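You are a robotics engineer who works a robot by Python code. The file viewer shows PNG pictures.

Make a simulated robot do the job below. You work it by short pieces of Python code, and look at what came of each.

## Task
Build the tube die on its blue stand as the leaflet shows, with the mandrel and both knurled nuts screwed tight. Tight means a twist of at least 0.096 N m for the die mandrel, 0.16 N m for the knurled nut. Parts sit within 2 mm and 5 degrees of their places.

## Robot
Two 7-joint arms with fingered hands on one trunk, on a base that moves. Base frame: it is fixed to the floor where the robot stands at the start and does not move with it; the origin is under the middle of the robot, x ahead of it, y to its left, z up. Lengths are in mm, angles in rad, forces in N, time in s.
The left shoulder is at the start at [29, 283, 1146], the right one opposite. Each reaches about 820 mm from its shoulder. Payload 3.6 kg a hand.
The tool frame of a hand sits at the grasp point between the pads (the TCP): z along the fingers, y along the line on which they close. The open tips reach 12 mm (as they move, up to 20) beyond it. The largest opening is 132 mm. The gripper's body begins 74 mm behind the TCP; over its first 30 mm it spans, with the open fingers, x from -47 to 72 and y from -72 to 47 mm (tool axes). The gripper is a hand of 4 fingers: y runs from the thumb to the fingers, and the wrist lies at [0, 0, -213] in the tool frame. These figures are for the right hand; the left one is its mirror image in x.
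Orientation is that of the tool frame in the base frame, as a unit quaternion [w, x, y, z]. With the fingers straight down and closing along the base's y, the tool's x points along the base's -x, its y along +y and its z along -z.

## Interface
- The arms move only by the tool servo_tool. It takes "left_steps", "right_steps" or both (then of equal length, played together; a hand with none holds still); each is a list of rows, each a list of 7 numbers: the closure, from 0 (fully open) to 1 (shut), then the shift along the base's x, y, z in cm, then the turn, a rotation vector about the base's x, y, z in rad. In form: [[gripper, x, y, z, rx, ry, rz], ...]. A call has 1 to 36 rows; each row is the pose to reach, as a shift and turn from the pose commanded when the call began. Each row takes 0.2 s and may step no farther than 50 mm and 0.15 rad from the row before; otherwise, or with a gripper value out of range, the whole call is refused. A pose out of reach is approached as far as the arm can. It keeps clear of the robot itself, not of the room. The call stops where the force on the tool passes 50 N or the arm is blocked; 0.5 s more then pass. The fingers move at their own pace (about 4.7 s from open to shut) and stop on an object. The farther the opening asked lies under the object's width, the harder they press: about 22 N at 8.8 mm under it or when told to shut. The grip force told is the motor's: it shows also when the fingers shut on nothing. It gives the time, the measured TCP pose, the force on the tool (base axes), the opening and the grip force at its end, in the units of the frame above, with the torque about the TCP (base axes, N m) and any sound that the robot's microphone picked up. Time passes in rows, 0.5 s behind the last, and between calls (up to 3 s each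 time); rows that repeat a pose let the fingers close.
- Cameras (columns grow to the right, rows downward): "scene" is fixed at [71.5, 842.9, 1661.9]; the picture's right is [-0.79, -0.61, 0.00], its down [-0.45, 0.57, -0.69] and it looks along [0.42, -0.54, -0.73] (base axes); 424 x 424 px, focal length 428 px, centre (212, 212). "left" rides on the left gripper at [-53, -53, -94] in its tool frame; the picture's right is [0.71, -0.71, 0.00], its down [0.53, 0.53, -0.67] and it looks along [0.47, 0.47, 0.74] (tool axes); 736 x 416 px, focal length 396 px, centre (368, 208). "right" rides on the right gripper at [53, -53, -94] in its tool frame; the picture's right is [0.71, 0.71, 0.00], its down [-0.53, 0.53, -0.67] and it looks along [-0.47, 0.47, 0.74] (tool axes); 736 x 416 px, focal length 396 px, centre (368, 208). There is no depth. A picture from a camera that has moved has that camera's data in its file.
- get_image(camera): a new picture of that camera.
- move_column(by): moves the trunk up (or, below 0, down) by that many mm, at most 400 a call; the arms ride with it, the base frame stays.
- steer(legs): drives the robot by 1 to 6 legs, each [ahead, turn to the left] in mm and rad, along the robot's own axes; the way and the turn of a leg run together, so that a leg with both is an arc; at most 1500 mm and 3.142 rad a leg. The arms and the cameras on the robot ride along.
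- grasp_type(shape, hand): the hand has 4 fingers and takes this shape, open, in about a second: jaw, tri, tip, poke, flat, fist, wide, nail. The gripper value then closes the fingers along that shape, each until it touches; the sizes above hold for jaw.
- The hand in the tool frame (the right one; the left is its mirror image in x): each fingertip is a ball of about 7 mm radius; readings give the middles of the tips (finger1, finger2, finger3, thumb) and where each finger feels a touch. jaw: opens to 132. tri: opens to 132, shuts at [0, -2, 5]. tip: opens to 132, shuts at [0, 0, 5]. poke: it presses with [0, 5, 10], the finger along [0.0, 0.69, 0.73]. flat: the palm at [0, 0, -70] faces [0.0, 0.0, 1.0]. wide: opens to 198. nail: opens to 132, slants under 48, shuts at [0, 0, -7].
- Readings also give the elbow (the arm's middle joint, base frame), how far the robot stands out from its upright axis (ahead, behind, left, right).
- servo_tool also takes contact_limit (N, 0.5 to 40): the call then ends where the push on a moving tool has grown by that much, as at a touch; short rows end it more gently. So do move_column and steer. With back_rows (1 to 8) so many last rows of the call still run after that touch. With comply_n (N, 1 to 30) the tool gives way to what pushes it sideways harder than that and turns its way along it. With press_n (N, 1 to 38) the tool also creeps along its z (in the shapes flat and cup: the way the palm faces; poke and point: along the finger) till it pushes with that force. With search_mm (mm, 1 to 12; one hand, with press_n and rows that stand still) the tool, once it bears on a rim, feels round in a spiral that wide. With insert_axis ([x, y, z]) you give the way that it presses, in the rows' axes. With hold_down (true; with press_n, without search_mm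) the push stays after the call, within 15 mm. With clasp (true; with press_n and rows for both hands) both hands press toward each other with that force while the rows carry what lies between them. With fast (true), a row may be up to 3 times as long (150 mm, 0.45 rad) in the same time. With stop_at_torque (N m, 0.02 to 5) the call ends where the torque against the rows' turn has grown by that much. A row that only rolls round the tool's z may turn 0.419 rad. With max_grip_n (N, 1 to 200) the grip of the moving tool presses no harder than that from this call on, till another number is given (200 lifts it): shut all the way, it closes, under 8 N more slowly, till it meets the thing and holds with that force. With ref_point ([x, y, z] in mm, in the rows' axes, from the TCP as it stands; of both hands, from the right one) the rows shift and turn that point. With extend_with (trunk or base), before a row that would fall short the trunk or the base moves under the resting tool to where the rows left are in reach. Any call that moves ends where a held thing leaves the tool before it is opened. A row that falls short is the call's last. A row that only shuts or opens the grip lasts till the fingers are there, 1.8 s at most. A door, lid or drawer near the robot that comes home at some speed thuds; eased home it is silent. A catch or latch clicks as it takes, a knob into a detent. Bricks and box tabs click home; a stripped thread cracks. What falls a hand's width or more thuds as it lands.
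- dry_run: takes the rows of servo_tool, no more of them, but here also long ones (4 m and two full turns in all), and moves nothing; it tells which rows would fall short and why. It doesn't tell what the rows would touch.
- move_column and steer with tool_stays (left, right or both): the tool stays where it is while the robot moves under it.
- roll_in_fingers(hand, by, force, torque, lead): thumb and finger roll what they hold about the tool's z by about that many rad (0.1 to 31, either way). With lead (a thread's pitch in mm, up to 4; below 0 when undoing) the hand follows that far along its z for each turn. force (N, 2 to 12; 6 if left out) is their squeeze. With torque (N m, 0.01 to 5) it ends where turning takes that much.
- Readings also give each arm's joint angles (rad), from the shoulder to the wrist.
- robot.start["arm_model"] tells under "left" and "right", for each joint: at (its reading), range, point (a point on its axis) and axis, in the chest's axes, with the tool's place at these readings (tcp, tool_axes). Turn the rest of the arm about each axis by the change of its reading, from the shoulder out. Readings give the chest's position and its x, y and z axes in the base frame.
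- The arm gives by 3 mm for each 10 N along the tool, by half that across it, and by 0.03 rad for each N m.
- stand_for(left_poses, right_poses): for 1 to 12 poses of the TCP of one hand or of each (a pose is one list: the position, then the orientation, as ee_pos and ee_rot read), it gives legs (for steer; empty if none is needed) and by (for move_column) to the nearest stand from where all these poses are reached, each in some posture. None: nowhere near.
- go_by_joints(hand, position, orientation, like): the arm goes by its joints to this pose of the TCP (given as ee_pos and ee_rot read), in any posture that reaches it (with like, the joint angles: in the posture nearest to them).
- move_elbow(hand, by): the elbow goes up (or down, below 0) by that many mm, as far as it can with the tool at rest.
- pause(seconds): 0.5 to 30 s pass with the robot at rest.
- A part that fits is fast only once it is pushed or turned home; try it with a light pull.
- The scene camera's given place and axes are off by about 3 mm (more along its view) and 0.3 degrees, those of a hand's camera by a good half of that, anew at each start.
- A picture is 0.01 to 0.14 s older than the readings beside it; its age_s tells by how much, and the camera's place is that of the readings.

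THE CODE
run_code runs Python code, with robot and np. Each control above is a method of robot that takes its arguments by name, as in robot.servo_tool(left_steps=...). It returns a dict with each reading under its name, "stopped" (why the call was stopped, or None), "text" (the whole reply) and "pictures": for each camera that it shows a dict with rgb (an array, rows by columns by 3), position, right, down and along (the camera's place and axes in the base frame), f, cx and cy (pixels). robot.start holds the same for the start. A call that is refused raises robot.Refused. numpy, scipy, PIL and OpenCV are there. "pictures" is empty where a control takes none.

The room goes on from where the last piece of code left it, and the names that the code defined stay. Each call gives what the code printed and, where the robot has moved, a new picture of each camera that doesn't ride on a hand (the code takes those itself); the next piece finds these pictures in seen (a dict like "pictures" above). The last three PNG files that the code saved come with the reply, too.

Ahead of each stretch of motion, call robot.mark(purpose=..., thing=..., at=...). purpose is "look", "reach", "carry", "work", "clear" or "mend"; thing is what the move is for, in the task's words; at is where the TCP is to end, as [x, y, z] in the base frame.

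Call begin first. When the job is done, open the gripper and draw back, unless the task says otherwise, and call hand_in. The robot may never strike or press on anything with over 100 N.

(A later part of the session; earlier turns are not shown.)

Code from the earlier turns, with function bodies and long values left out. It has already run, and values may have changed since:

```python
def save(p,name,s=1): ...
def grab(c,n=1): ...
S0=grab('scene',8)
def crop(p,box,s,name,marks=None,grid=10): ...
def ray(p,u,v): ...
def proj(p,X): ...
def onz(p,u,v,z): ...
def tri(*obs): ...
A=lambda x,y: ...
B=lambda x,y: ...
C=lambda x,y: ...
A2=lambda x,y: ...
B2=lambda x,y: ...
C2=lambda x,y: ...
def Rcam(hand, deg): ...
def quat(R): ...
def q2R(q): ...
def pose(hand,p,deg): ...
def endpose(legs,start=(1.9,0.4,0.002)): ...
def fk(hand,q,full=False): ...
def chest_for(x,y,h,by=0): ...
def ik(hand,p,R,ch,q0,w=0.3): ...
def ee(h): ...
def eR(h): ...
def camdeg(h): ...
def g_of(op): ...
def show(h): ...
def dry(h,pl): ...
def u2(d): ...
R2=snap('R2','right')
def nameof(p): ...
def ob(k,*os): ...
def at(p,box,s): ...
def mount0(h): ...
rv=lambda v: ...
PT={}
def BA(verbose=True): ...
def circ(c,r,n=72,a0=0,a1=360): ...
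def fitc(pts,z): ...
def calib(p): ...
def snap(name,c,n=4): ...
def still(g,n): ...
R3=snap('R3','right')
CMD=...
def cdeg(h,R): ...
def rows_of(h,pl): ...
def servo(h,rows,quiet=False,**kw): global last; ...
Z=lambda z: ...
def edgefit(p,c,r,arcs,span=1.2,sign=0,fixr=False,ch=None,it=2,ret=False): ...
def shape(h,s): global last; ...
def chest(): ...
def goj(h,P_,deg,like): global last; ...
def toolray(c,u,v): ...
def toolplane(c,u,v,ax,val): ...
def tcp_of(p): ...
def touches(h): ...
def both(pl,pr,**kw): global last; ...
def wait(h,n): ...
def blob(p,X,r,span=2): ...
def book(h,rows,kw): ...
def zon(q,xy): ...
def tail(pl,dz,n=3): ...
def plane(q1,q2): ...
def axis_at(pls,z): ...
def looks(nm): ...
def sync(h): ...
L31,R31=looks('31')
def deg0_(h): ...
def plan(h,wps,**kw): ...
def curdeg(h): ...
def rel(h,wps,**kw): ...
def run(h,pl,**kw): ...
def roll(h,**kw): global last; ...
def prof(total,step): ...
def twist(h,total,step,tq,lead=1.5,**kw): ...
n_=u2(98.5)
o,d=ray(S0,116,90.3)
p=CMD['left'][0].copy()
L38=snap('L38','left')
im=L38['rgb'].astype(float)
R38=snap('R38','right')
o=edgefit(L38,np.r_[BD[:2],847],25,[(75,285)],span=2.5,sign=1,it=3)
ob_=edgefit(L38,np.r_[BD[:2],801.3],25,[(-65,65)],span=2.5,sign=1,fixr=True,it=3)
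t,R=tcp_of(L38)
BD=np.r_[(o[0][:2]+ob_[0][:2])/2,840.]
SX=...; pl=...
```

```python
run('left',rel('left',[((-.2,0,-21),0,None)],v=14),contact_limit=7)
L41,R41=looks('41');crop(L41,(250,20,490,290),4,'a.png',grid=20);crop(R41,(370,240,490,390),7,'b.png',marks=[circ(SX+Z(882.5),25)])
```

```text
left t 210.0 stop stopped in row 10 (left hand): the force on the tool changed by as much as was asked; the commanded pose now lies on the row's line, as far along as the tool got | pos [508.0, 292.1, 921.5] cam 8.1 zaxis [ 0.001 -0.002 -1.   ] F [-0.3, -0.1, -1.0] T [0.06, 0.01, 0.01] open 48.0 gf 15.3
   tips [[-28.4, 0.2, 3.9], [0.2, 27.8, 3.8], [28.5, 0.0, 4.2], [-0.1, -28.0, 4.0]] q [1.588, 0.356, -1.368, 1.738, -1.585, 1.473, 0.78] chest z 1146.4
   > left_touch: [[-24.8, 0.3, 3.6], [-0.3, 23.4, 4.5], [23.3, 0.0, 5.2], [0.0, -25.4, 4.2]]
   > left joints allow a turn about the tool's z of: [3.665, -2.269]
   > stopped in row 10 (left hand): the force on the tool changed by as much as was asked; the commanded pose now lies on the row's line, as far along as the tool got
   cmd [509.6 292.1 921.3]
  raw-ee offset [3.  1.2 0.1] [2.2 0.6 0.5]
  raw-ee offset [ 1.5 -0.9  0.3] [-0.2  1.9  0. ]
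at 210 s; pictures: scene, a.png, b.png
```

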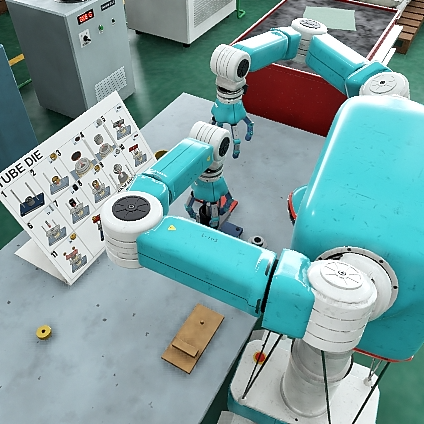

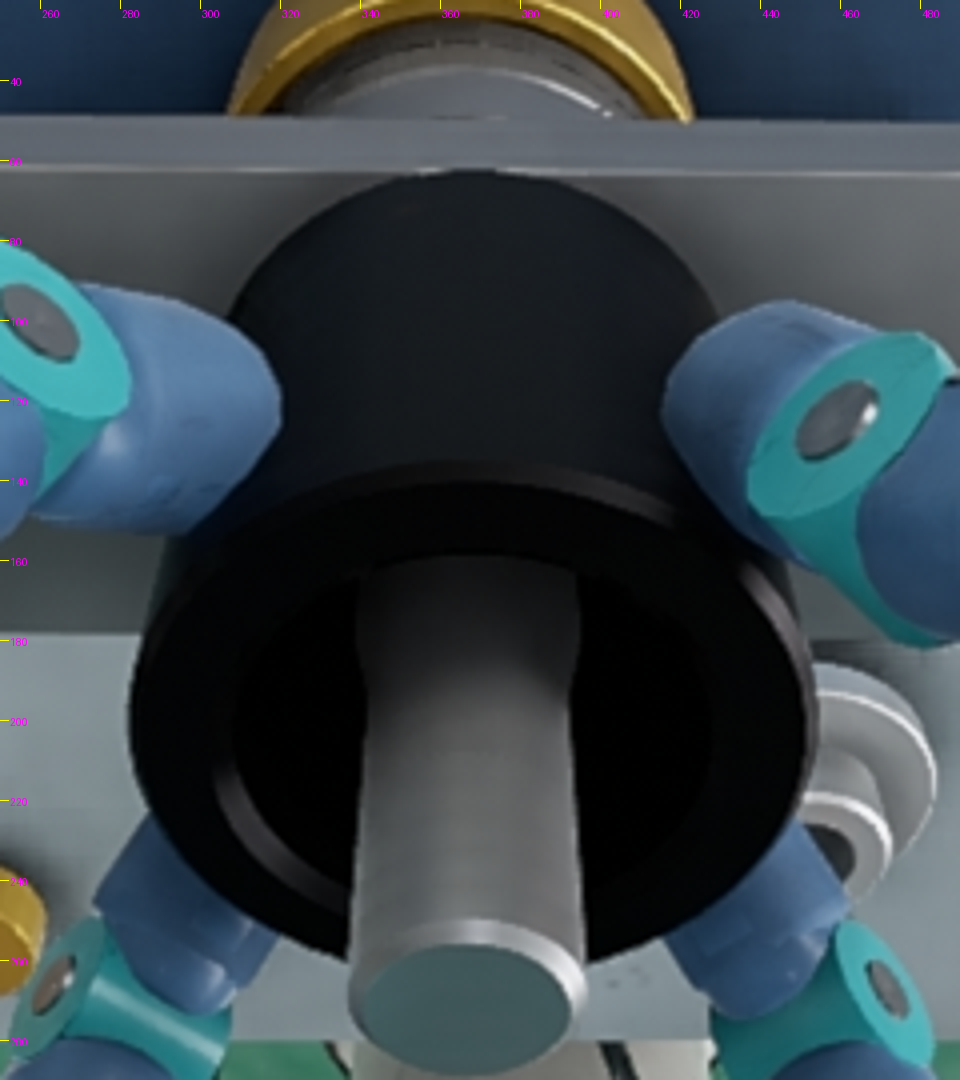

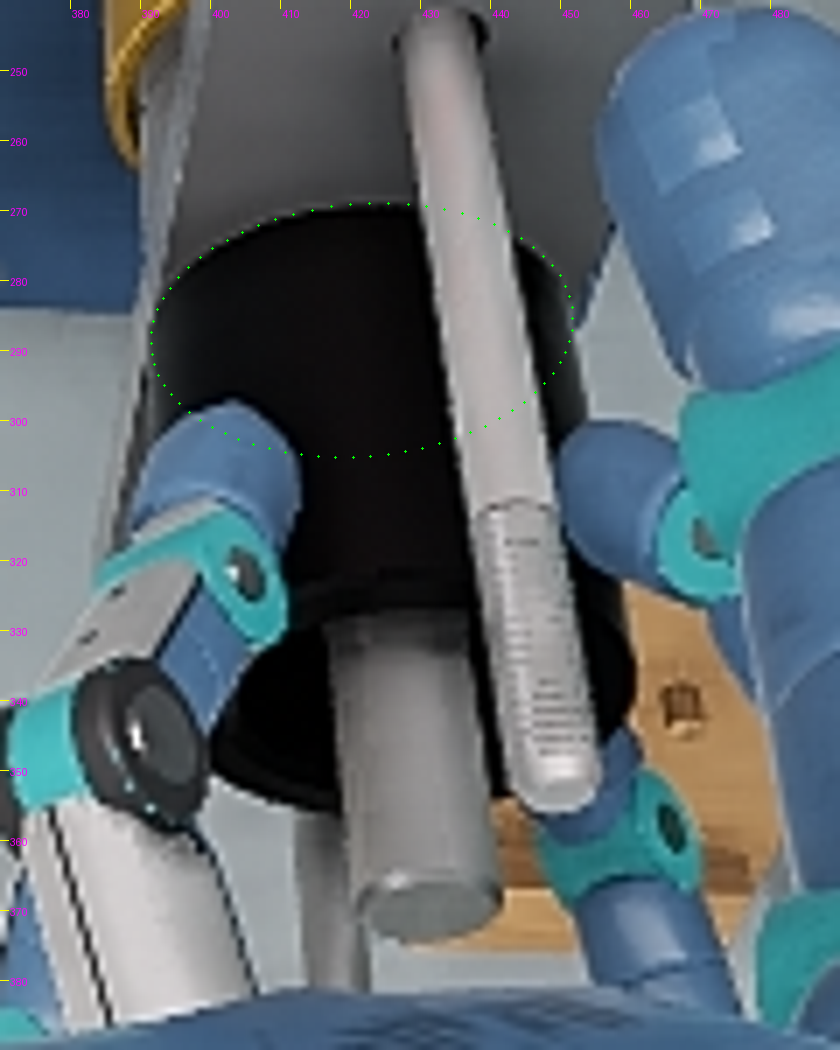

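```python
H2=PT['h2'].copy();print(H2,onz(*C2(382,322),825),onz(*at(L31,(0,0),2)(676,728),825),(PT['leaf_br']-H2)@u2(98.5))
dry('right',plan('right',[(H2+[-25,-25,90],-130,g_of(80)),(H2+Z(35),-130,None),(H2-Z(6),-130,None)]))
N1=PT['nut1'].copy();N2=PT['nut2'].copy();p=CMD['left'][0].copy()
for dg in (8.5,53,98):
    dry('left',plan('left',[(p+Z(90),None,None),(N1+[60,20,150],dg,g_of(50)),(N1+Z(40),dg,None),(N1,dg,None)]))
dry('left',plan('left',[(p+Z(90),None,None),((570,480,1020),72,None),(N2+Z(40),72,None),(N2,72,None)]))
crop(L31,(320,290,440,400),8,'a.png')
```

```text
[828.117 120.06  827.521] [807.398  90.03  825.   ] [804.278  92.932 825.   ] 70.0792794534756
11 rows: every row is in reach
12 rows: every row is in reach
13 rows: every row is in reach
19 rows: every row is in reach
20 rows: every row is in reach
at 210 s; pictures: scene, a.png
```

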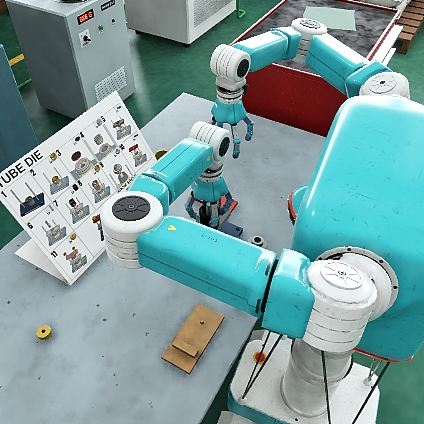

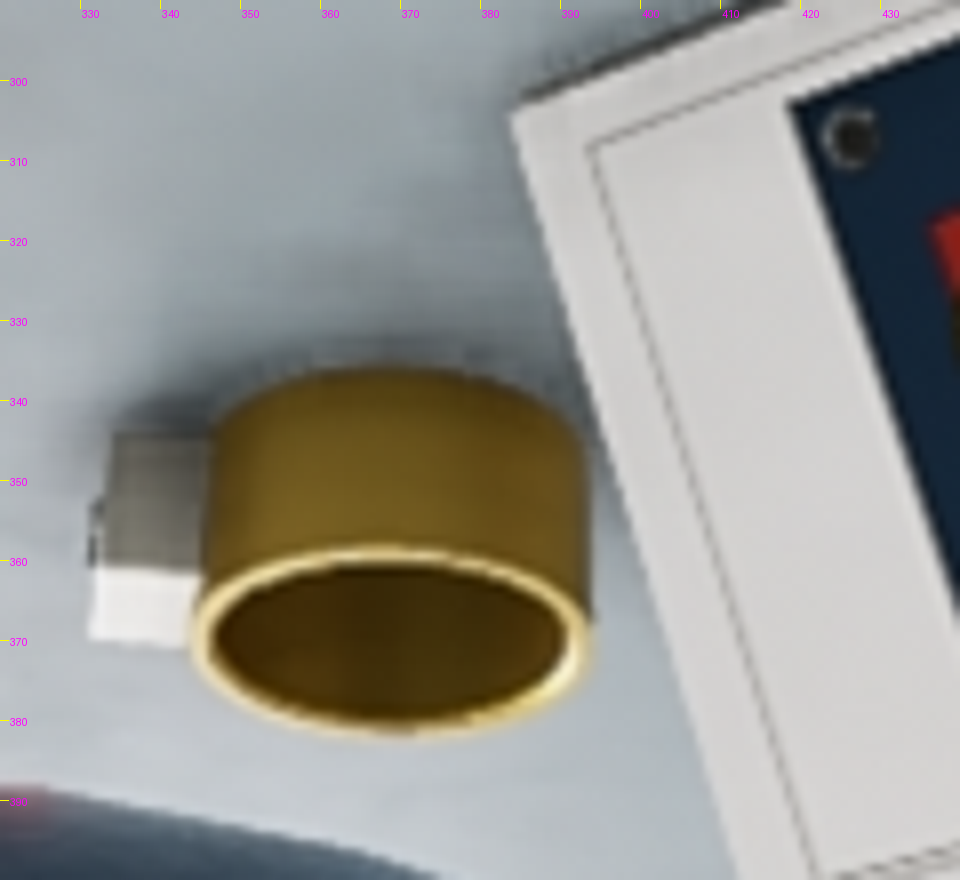

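```python
robot.mark(purpose='clear',thing='black die body',at=[570,480,1020])
servo('left',still(g_of(62),1),quiet=True)
robot.mark(purpose='reach',thing='second band heater',at=(H2-Z(6)).tolist())
p=CMD['left'][0].copy()
pl=plan('left',[(p+Z(90),None,None),((570,480,1020),72,g_of(62))],blend=20)
pr=tail(plan('right',[(H2+[-55,-45,80],-126,g_of(72)),(H2+[-10,-17,36],-126,None)],v=150),-6)
both(pl,pr)
R42=snap('R42','right');save(R42,'a.png',2)
L42=snap('L42','left');save(L42,'b.png',2)
```

```text
left t 214.2 stop None | pos [569.6, 480.9, 1019.9] cam 71.9 zaxis [ 0.001 -0.003 -1.   ] F [0.4, -0.9, -0.4] T [0.01, 0.0, 0.01] open 59.9 gf 0.1
   tips [[-37.8, -0.2, 4.9], [0.2, 37.6, 6.5], [37.0, -0.3, 6.4], [0.6, -37.6, 6.3]] q [1.621, 0.834, -1.269, 1.691, -1.398, 1.599, 1.4] chest z 1146.5
   > left joints allow a turn about the tool's z of: [4.363, -1.571]
   > right joints allow a turn about the tool's z of: [4.014, -1.92]
right t 214.2 stop None | pos [816.7, 104.2, 856.6] cam -126.1 zaxis [ 0.002  0.004 -1.   ] F [-1.0, -0.2, -0.8] T [0.05, 0.0, 0.02] open 72.4 gf 0.1
   tips [[42.0, -0.3, 5.0], [0.0, 41.9, 4.6], [-42.6, 0.4, 4.8], [-0.4, -43.1, 4.5]] q [1.243, 0.682, -1.094, 0.935, 1.375, -1.492, -0.998] chest z 1146.5
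   > left joints allow a turn about the tool's z of: [4.363, -1.571]
   > right joints allow a turn about the tool's z of: [4.014, -1.92]
  raw-ee offset [ 0.5 -1.8  0.4] [-1.3  0.5  4.3]
  raw-ee offset [-0.2  2.   0.4] [-1.9 -1.  -0.5]
at 214 s; pictures: scene, a.png, b.png
```

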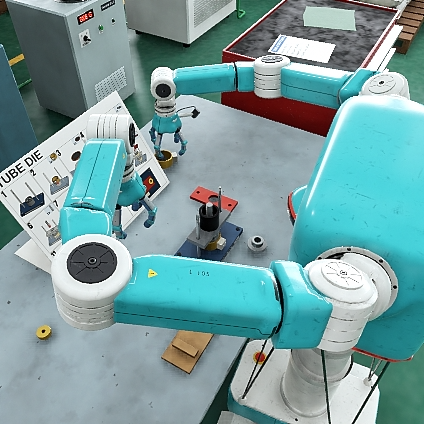

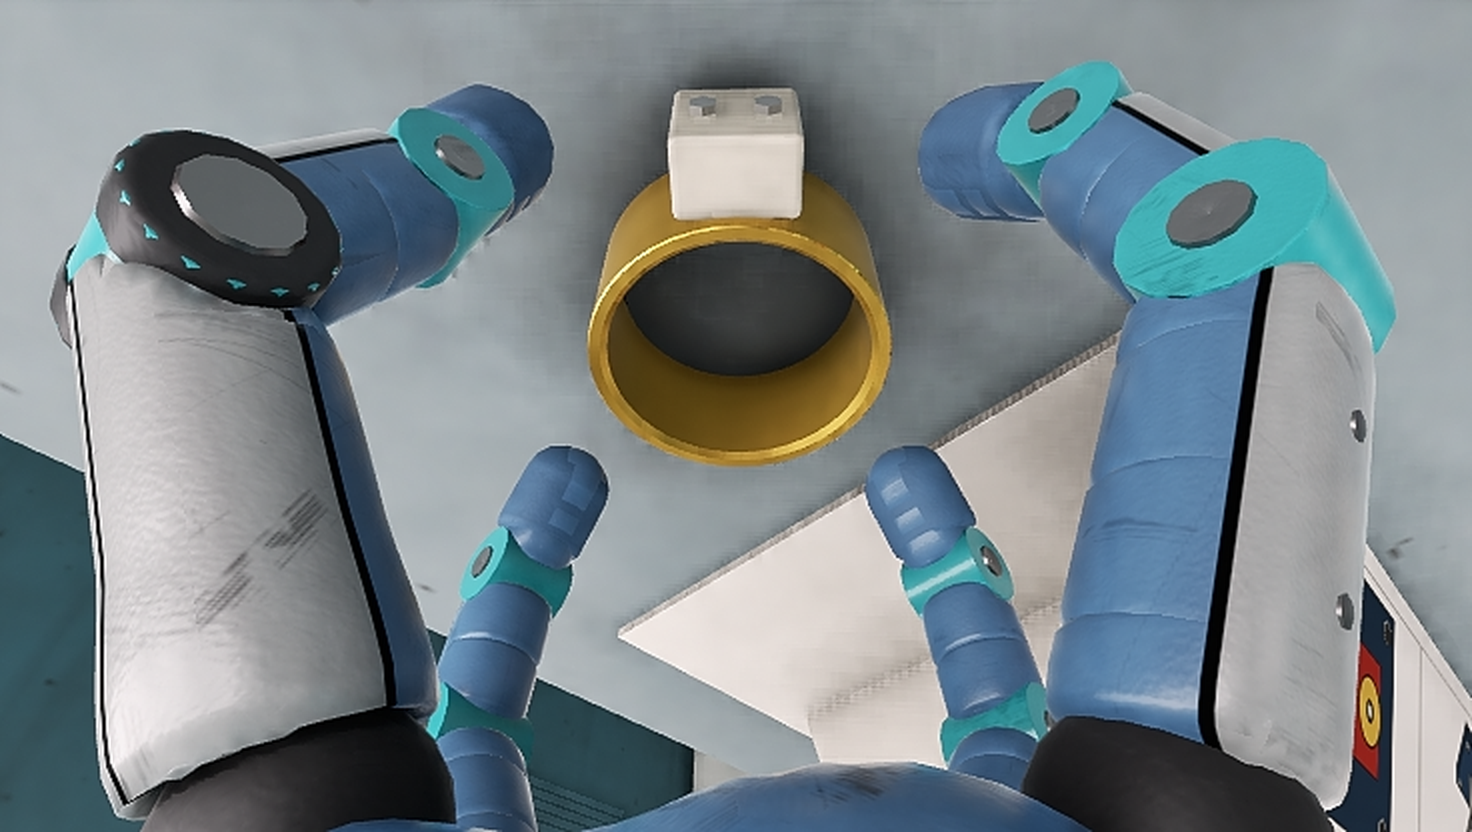

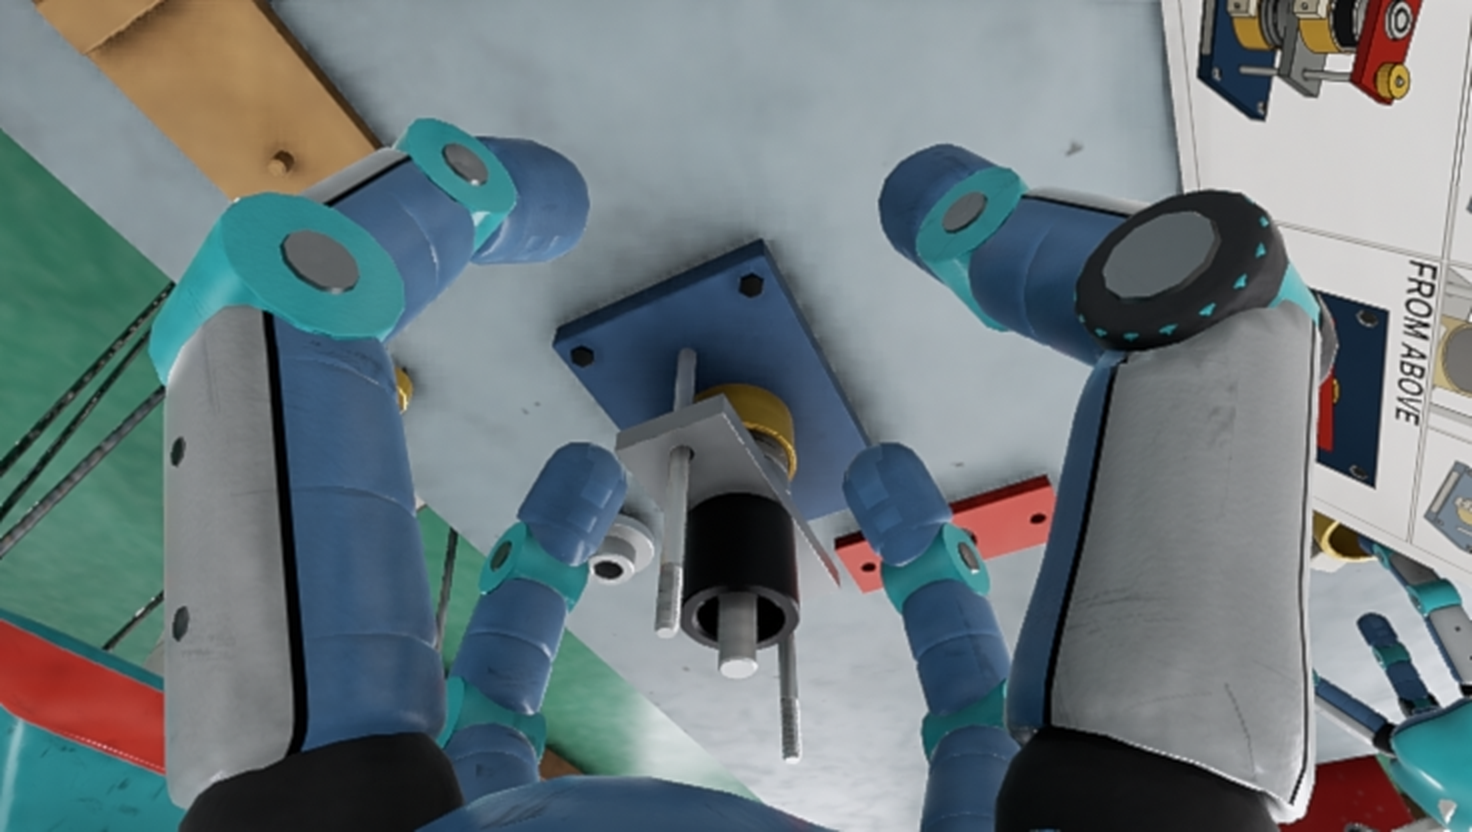

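```python
t,R=tcp_of(R42);print(t)
for z in (798,799.5,801): print(edgefit(R42,np.r_[H2[:2],z+25.3],29.3,[(85,275)],span=2.5,ch=(1,0,-1),sign=-1,it=3),edgefit(R42,np.r_[H2[:2],z],25.7,[(105,255)],span=2.5,ch=(1,0,-1),sign=1,it=3))
print('ref h1',edgefit(R2,np.r_[657,-66,824.8],29.3,[(85,275)],span=2.5,ch=(1,0,-1),sign=-1,it=3),edgefit(R3,np.r_[657,-66,824.8],29.3,[(85,275)],span=2.5,ch=(1,0,-1),sign=-1,it=3),tcp_of(R3)[0])
o=edgefit(R42,np.r_[H2[:2],825],29.3,[(85,275)],span=2.5,ch=(1,0,-1),sign=-1,it=3)
H2=np.r_[o[0][:2],821.];CMD['right'][0]=t
pl=plan('right',[(H2+Z(24),-126.4,None),(H2,-126.4,None)],v=45,blend=6)
if np.linalg.norm(H2[:2]-PT['h2'][:2])<4 and dry('right',pl):
    run('right',pl)
    servo('right',still(g_of(48),2),max_grip_n=15)
R43=snap('R43','right');save(R43,'a.png',2)
```

```text
[816.277 103.947 856.326]
(array([830.15, 123.82, 823.3 ]), 30.39, 0.01, 64) (array([829.2 , 122.48, 798.  ]), 26.28, 0.0, 50)
(array([829.46, 122.86, 824.8 ]), 30.03, 0.0, 64) (array([828.64, 121.69, 799.5 ]), 26.01, 0.0, 50)
(array([828.78, 121.89, 826.3 ]), 29.67, 0.0, 64) (array([828.06, 120.9 , 801.  ]), 25.77, 0.0, 50)
ref h1 (array([655.88, -66.07, 824.8 ]), 29.75, 0.0, 64) (array([655.09, -65.83, 824.8 ]), 30.4, 0.0, 64) [657.553 -67.233 820.134]
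8 rows: every row is in reach
right t 216.1 stop None | pos [830.7, 121.8, 819.9] cam -126.4 zaxis [-0.002  0.004 -1.   ] F [-1.1, -0.3, 0.6] T [0.01, 0.0, 0.03] open 72.4 gf 0.3
   tips [[42.8, -0.5, 4.7], [0.0, 41.9, 4.6], [-42.6, 0.4, 4.8], [-0.4, -43.1, 4.5]] q [1.253, 0.529, -1.103, 0.665, 1.351, -1.422, -1.103] chest z 1146.4
   > right joints allow a turn about the tool's z of: [4.189, -1.92]
   cmd [829.8 122.5 820.7]
right t 217.3 stop None | pos [830.8, 121.9, 819.9] cam -126.4 zaxis [-0.     0.004 -1.   ] F [0.9, 0.1, 0.1] T [0.0, 0.03, 0.0] open 55.1 gf 14.8
   tips [[31.8, -0.6, 5.2], [0.1, 31.3, 4.0], [-32.4, 0.4, 4.5], [-0.3, -32.9, 4.0]] q [1.253, 0.529, -1.103, 0.667, 1.351, -1.421, -1.103] chest z 1146.4
   > left_mean force: [-0.31, -0.05, -0.17]
   > right_mean force: [0.02, 0.09, -0.35]
   > right_touch: [[29.1, -0.4, 5.0], [0.8, 27.4, 3.2], [-28.4, 1.6, 4.2], [-0.7, -29.4, 3.7]]
   > right joints allow a turn about the tool's z of: [4.189, -1.92]
   cmd [830.1 122.3 820.4]
  raw-ee offset [-0.8 -3.   1.6] [ 0.2 -0.1 -0.9]
at 217 s; pictures: scene, a.png
```

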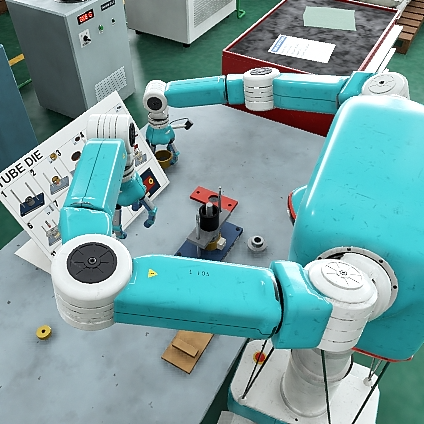

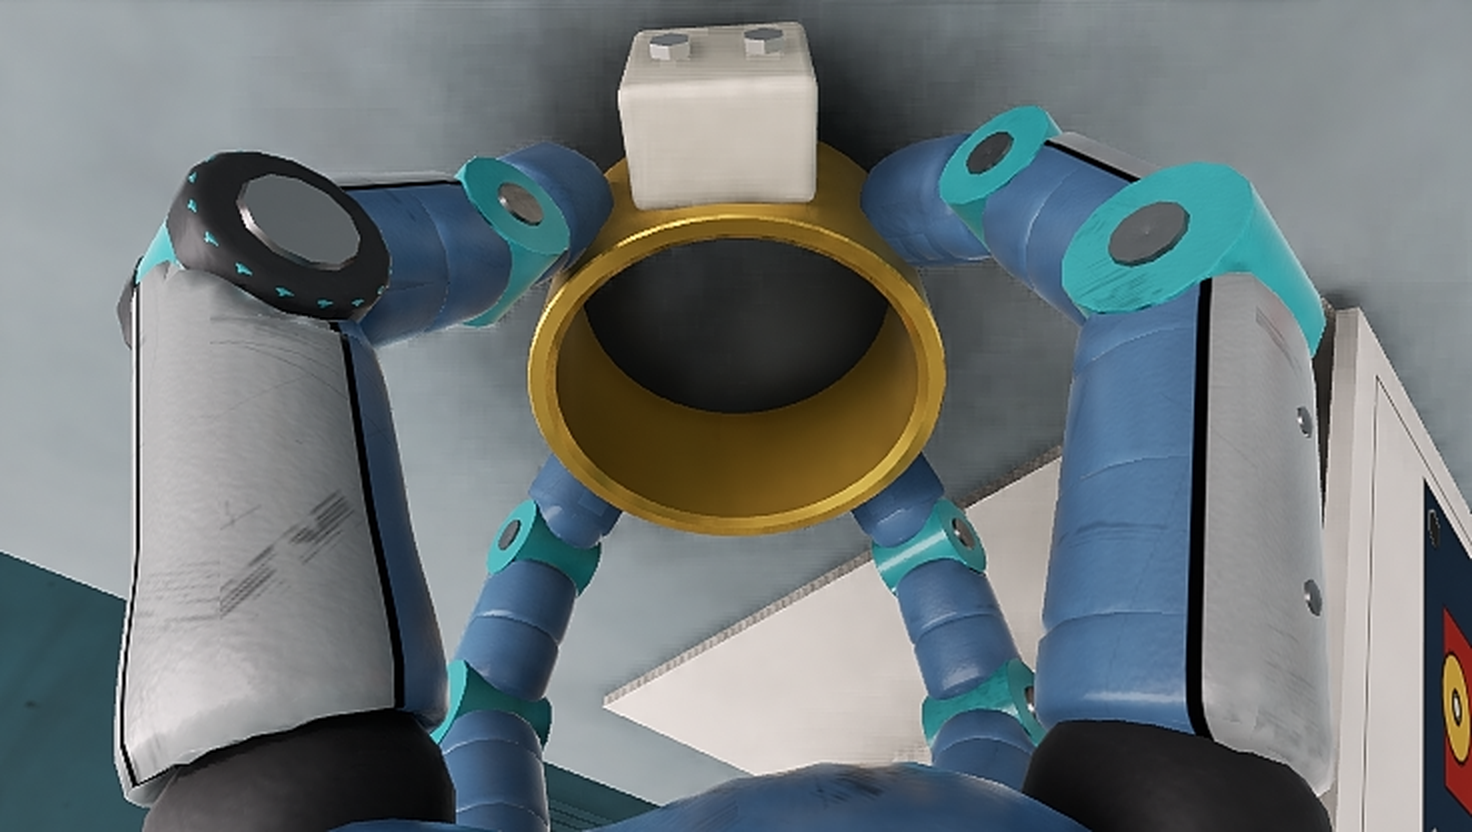

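```python
robot.mark(purpose='carry',thing='second band heater',at=(SX+Z(903.5)).tolist())
p=CMD['right'][0].copy()
pl=tail(plan('right',[(p+Z(14),None,None),(p+[-20,-45,70],None,None),((590,215,1015),-165,None),(SX+Z(1015),-174.1,None),(SX+Z(970),None,None)],blend=[6,25,40,18],v=160),-10,4)
if dry('right',pl): run('right',pl)
def looks2(nm):
    L=snap('L'+nm,'left');R_=snap('R'+nm,'right')
    save(R_,'a.png',2);crop(L,(290,220,440,390),6,'b.png');return L,R_
L44,R44=looks2('44')
```

```text
23 rows: every row is in reach
right t 222.2 stop None | pos [508.4, 293.2, 960.7] cam -173.8 zaxis [ 0.001 -0.004 -1.   ] F [0.1, -0.7, -1.3] T [-0.02, -0.01, -0.01] open 55.1 gf 14.8
   tips [[31.8, -0.6, 5.2], [0.1, 31.3, 4.0], [-32.4, 0.4, 4.5], [-0.3, -32.9, 4.0]] q [1.494, 0.49, -1.173, 1.895, 1.552, -1.669, 1.061] chest z 1142.7
   > right_touch: [[28.5, -1.5, 5.6], [1.1, 28.1, 3.9], [-29.2, 1.6, 3.9], [-0.2, -29.1, 4.5]]
   > right joints allow a turn about the tool's z of: [1.92, -4.014]
   cmd [509.2 293.  960. ]
  raw-ee offset [-0.2  2.   0.5] [-1.8 -1.3 -1.1]
  raw-ee offset [-0.2 -1.2  0.7] [-0.7 -1.1  1.3]
at 222 s; pictures: scene, a.png, b.png
```

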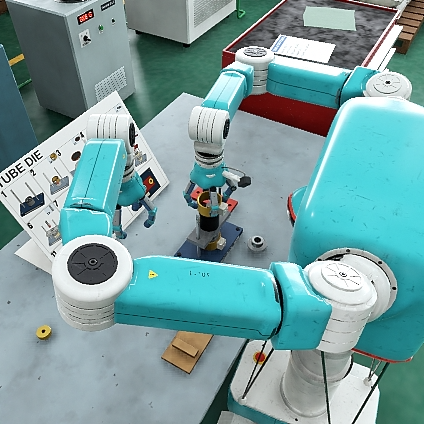

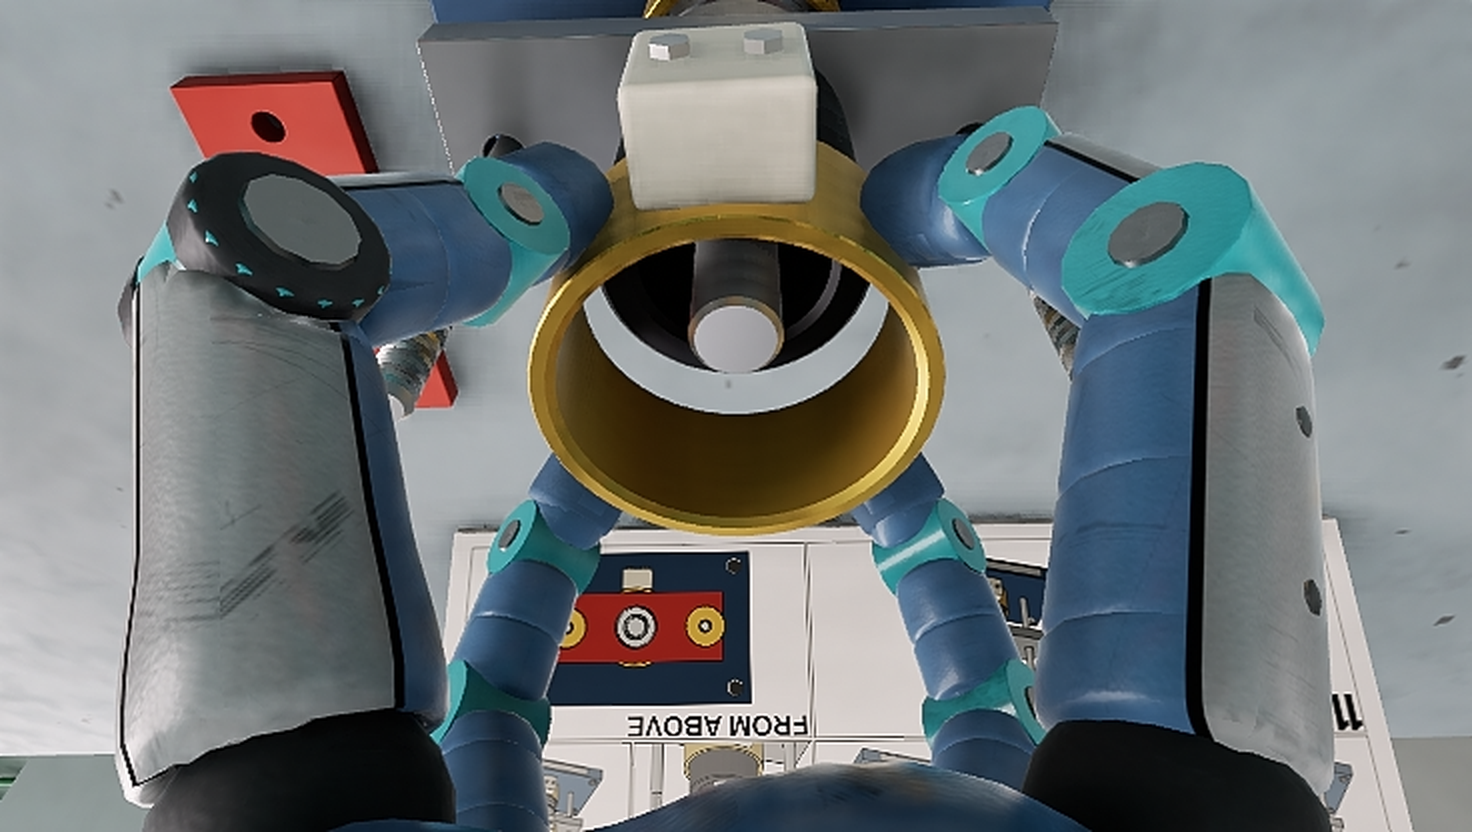

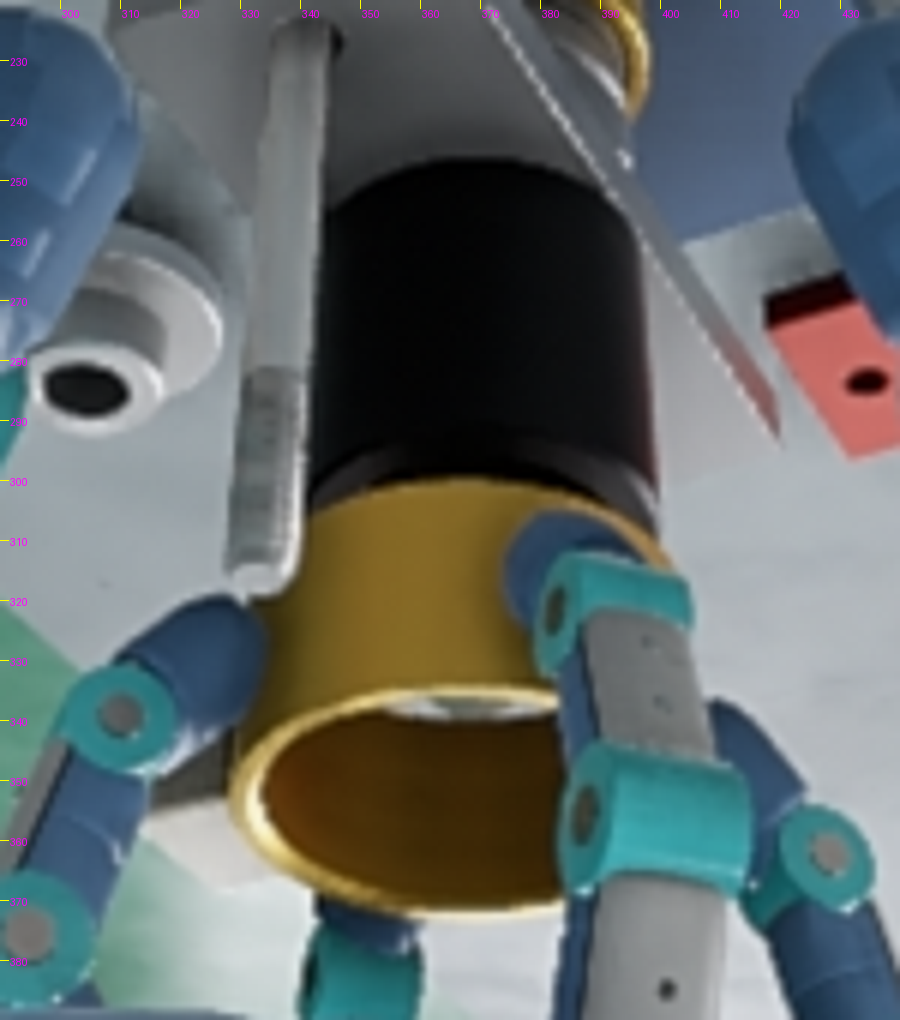

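```python
t,R=tcp_of(R44);print(t)
for z in (964,965.5,967): print('ring L',edgefit(L44,np.r_[t[:2],z],29.3,[(-180,-80)],span=2.5,ch=(1,0,-1),sign=-1,it=3,fixr=True))
print('ring bottom L',edgefit(L44,np.r_[t[:2],t[2]-20.5],29.3,[(-40,50)],span=2.5,ch=(1,0,-1),sign=-1,it=3,fixr=True))
print('body bottom L',edgefit(L44,SX+Z(882.5),25,[(-45,50)],span=2.5,sign=1,it=3,fixr=True),edgefit(L42,SX+Z(882.5),25,[(-45,50)],span=2.5,sign=1,it=3,fixr=True),edgefit(L42,SX+Z(928),25,[(90,150),(210,260)],span=2.5,sign=1,it=3,fixr=True))
print('mandrel top',tri(at(R44,(0,0),2)(737,341),at(L42,(0,0),2)(738.5,668.5)))
print('body top R',edgefit(R44,SX+Z(928.5),25,[(100,160),(200,260)],span=2.5,sign=1,it=3))
crop(L44,(290,220,440,390),6,'b.png',marks=[circ(SX+Z(882.5),25),circ(SX+Z(928.5),25),circ(SX+Z(t[2]+4.8),29.3)])
```

```text
[507.879 293.437 960.676]
ring L (array([505.02, 293.39, 964.  ]), 29.3, 1.15, 20)
ring L (array([504.44, 293.1 , 965.5 ]), 29.3, 0.71, 14)
ring L (array([503.73, 290.92, 967.  ]), 29.3, 0.16, 12)
ring bottom L (array([509.23, 289.87, 940.18]), 29.3, 0.15, 30)
body bottom L (array([510.22, 289.47, 882.5 ]), 25.0, 0.1, 31) (array([510.13, 289.45, 882.5 ]), 25.0, 0.06, 32) (array([506.69, 293.08, 928.  ]), 25.0, 0.58, 33)
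mandrel top (array([509.7, 292.8, 952.4]), [1.1, 1.1])
body top R (array([509.03, 292.83, 928.5 ]), 25.25, 0.01, 40)
at 222 s; pictures: b.png
```

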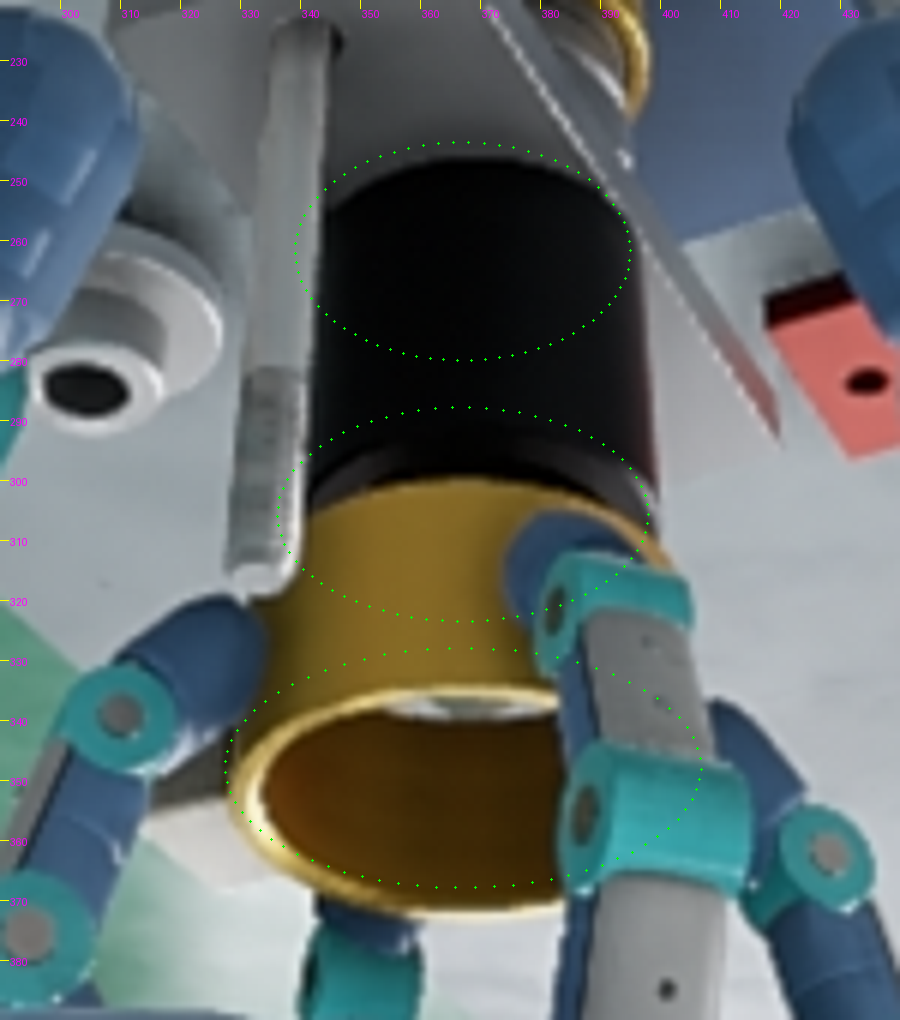

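```python
run('right',rel('right',[((1.1,-.1,-6),0,None),((1.1,-.1,-61),0,None)],v=22,blend=2),contact_limit=5)
L45,R45=looks2('45')
```

```text
right t 226.2 stop stopped in row 16 (right hand): the force on the tool changed by as much as was asked; the commanded pose now lies on the row's line, as far along as the tool got | pos [509.8, 291.7, 901.0] cam -173.8 zaxis [ 0.001 -0.004 -1.   ] F [0.1, -1.3, -1.2] T [-0.01, -0.01, -0.02] open 55.2 gf 14.5
   tips [[32.9, 0.1, 4.0], [0.1, 31.3, 4.0], [-32.5, 0.1, 4.7], [-0.2, -32.6, 5.1]] q [1.4, 0.468, -1.262, 1.885, 1.428, -1.595, 1.045] chest z 1142.7
   > right_touch: [[28.1, -1.2, 3.7], [1.0, 27.7, 4.3], [-28.9, 0.8, 4.7], [-0.9, -29.5, 4.8]]
   > right joints allow a turn about the tool's z of: [2.094, -4.014]
   > stopped in row 16 (right hand): the force on the tool changed by as much as was asked; the commanded pose now lies on the row's line, as far along as the tool got
   cmd [509.9 292.3 901.2]
  raw-ee offset [-0.2  2.   0.5] [-1.8 -1.2 -1.2]
  raw-ee offset [ 0.9 -0.1  1. ] [-1.1 -2.6  1.7]
at 226 s; pictures: scene, a.png, b.png
```

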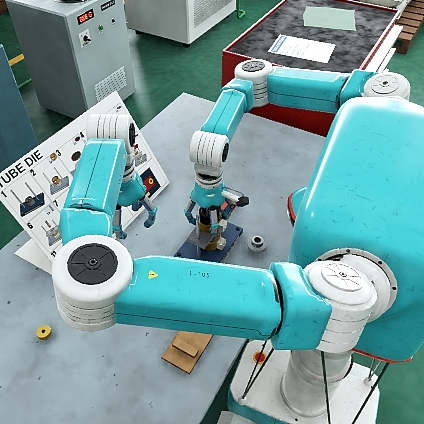

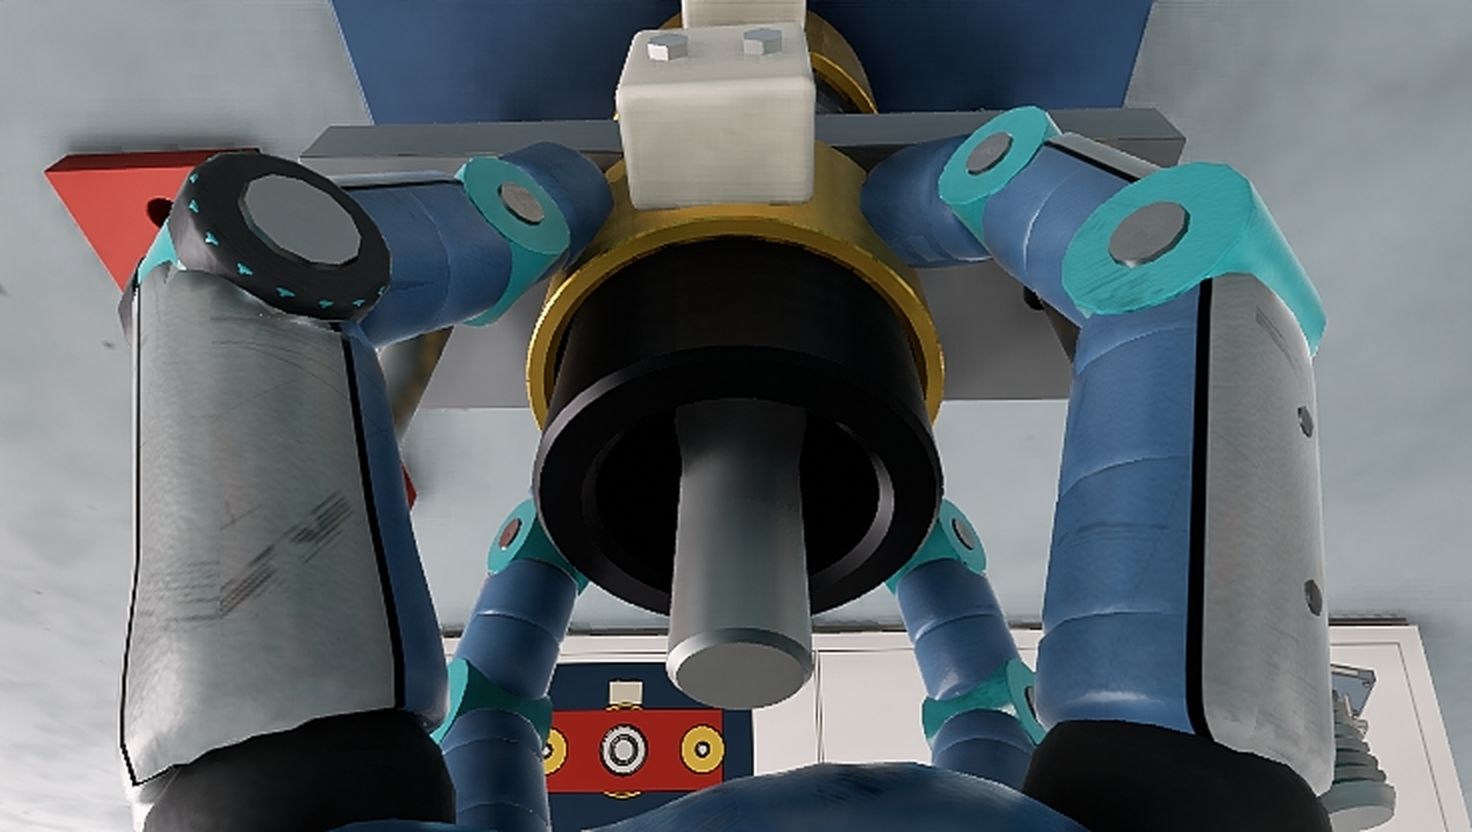

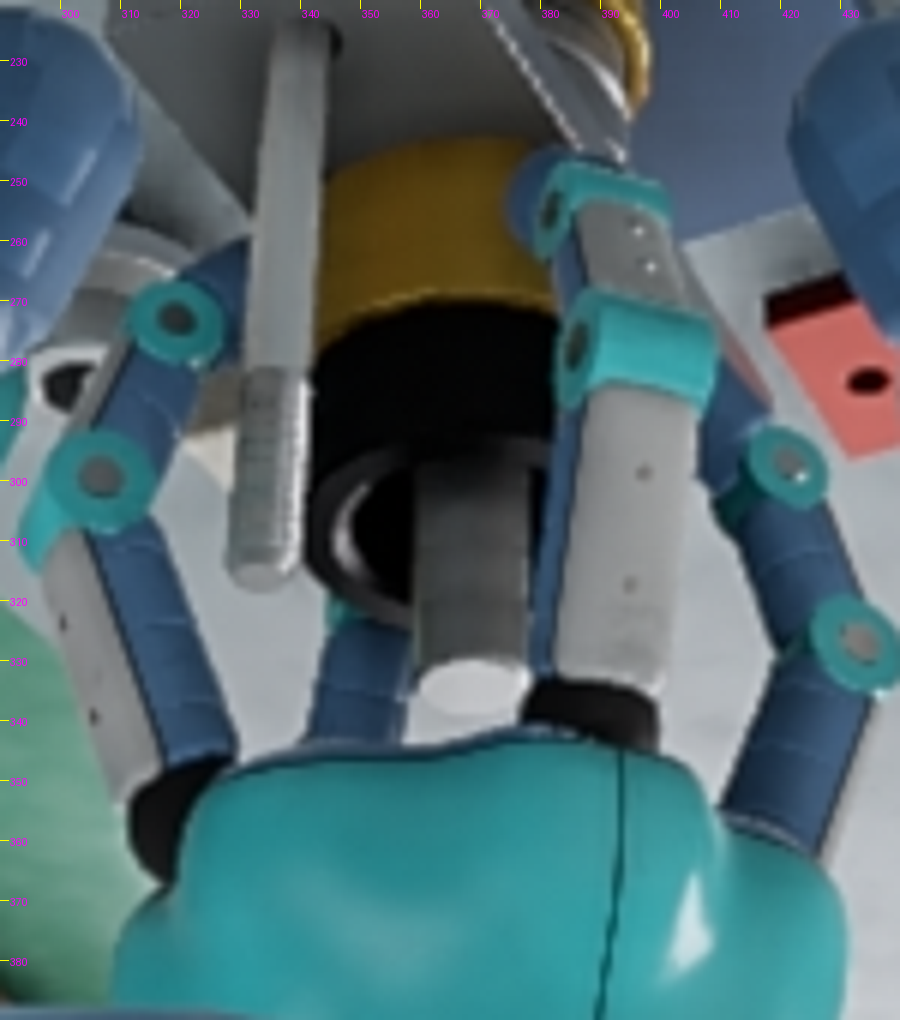

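```python
BU=PT['bush'].copy();print(BU)
robot.mark(purpose='clear',thing='second band heater',at=[509,293,995])
servo('right',still(g_of(70),1),quiet=True)
R46=snap('R46','right')
robot.mark(purpose='reach',thing='die bush',at=BU.tolist())
p=CMD['right'][0].copy()
pl=plan('right',[(p+Z(92),None,None),((425,240,992),-145,g_of(60)),(BU+Z(105),-145,g_of(52))],blend=[15,25],v=150)
if dry('right',pl+[(0,BU,Rcam('right',-145))]):
    run('right',pl)
    R47=snap('R47','right');save(R47,'b.png',2)
    run('right',tail(plan('right',[(BU+Z(36),-145,None)],v=100),-6))
R48=snap('R48','right');save(R48,'a.png',2);crop(R46,(290,0,450,120),8,'c.png')
```

```text
[408.096 223.186 832.265]
  raw-ee offset [ 0.6 -0.7  0.7] [-0.4 -1.6 -1.3]
12 rows: every row is in reach
right t 230.8 stop None | pos [409.1, 223.5, 937.4] cam -145.4 zaxis [ 0.  0. -1.] F [0.3, 0.7, -0.9] T [0.0, -0.01, 0.02] open 52.1 gf 0.1
   tips [[33.1, 0.2, 4.6], [-0.3, 32.9, 5.1], [-32.7, 0.1, 5.1], [0.0, -32.5, 4.8]] q [1.41, 0.524, -1.203, 2.349, 1.511, -1.672, 0.962] chest z 1142.7
   > right joints allow a turn about the tool's z of: [0.698, -3.84]
   cmd [408.1 223.2 937.3]
  raw-ee offset [-0.2 -1.6  1.5] [-1.4 -0.5  0. ]
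right t 232.8 stop None | pos [409.1, 223.4, 862.9] cam -145.4 zaxis [-0.002  0.    -1.   ] F [0.8, 0.5, 0.5] T [0.03, -0.02, -0.02] open 52.1 gf 0.1
   tips [[33.1, 0.2, 4.6], [-0.3, 32.9, 5.1], [-32.7, 0.1, 5.1], [0.0, -32.5, 4.8]] q [1.279, 0.501, -1.382, 2.304, 1.274, -1.6, 0.915] chest z 1142.7
   > right joints allow a turn about the tool's z of: [2.269, -4.014]
   cmd [408.1 223.2 862.3]
  raw-ee offset [ 0.4 -1.2  0.4] [ 0.  -2.1 -1.4]
at 233 s; pictures: scene, b.png, a.png, c.png
```

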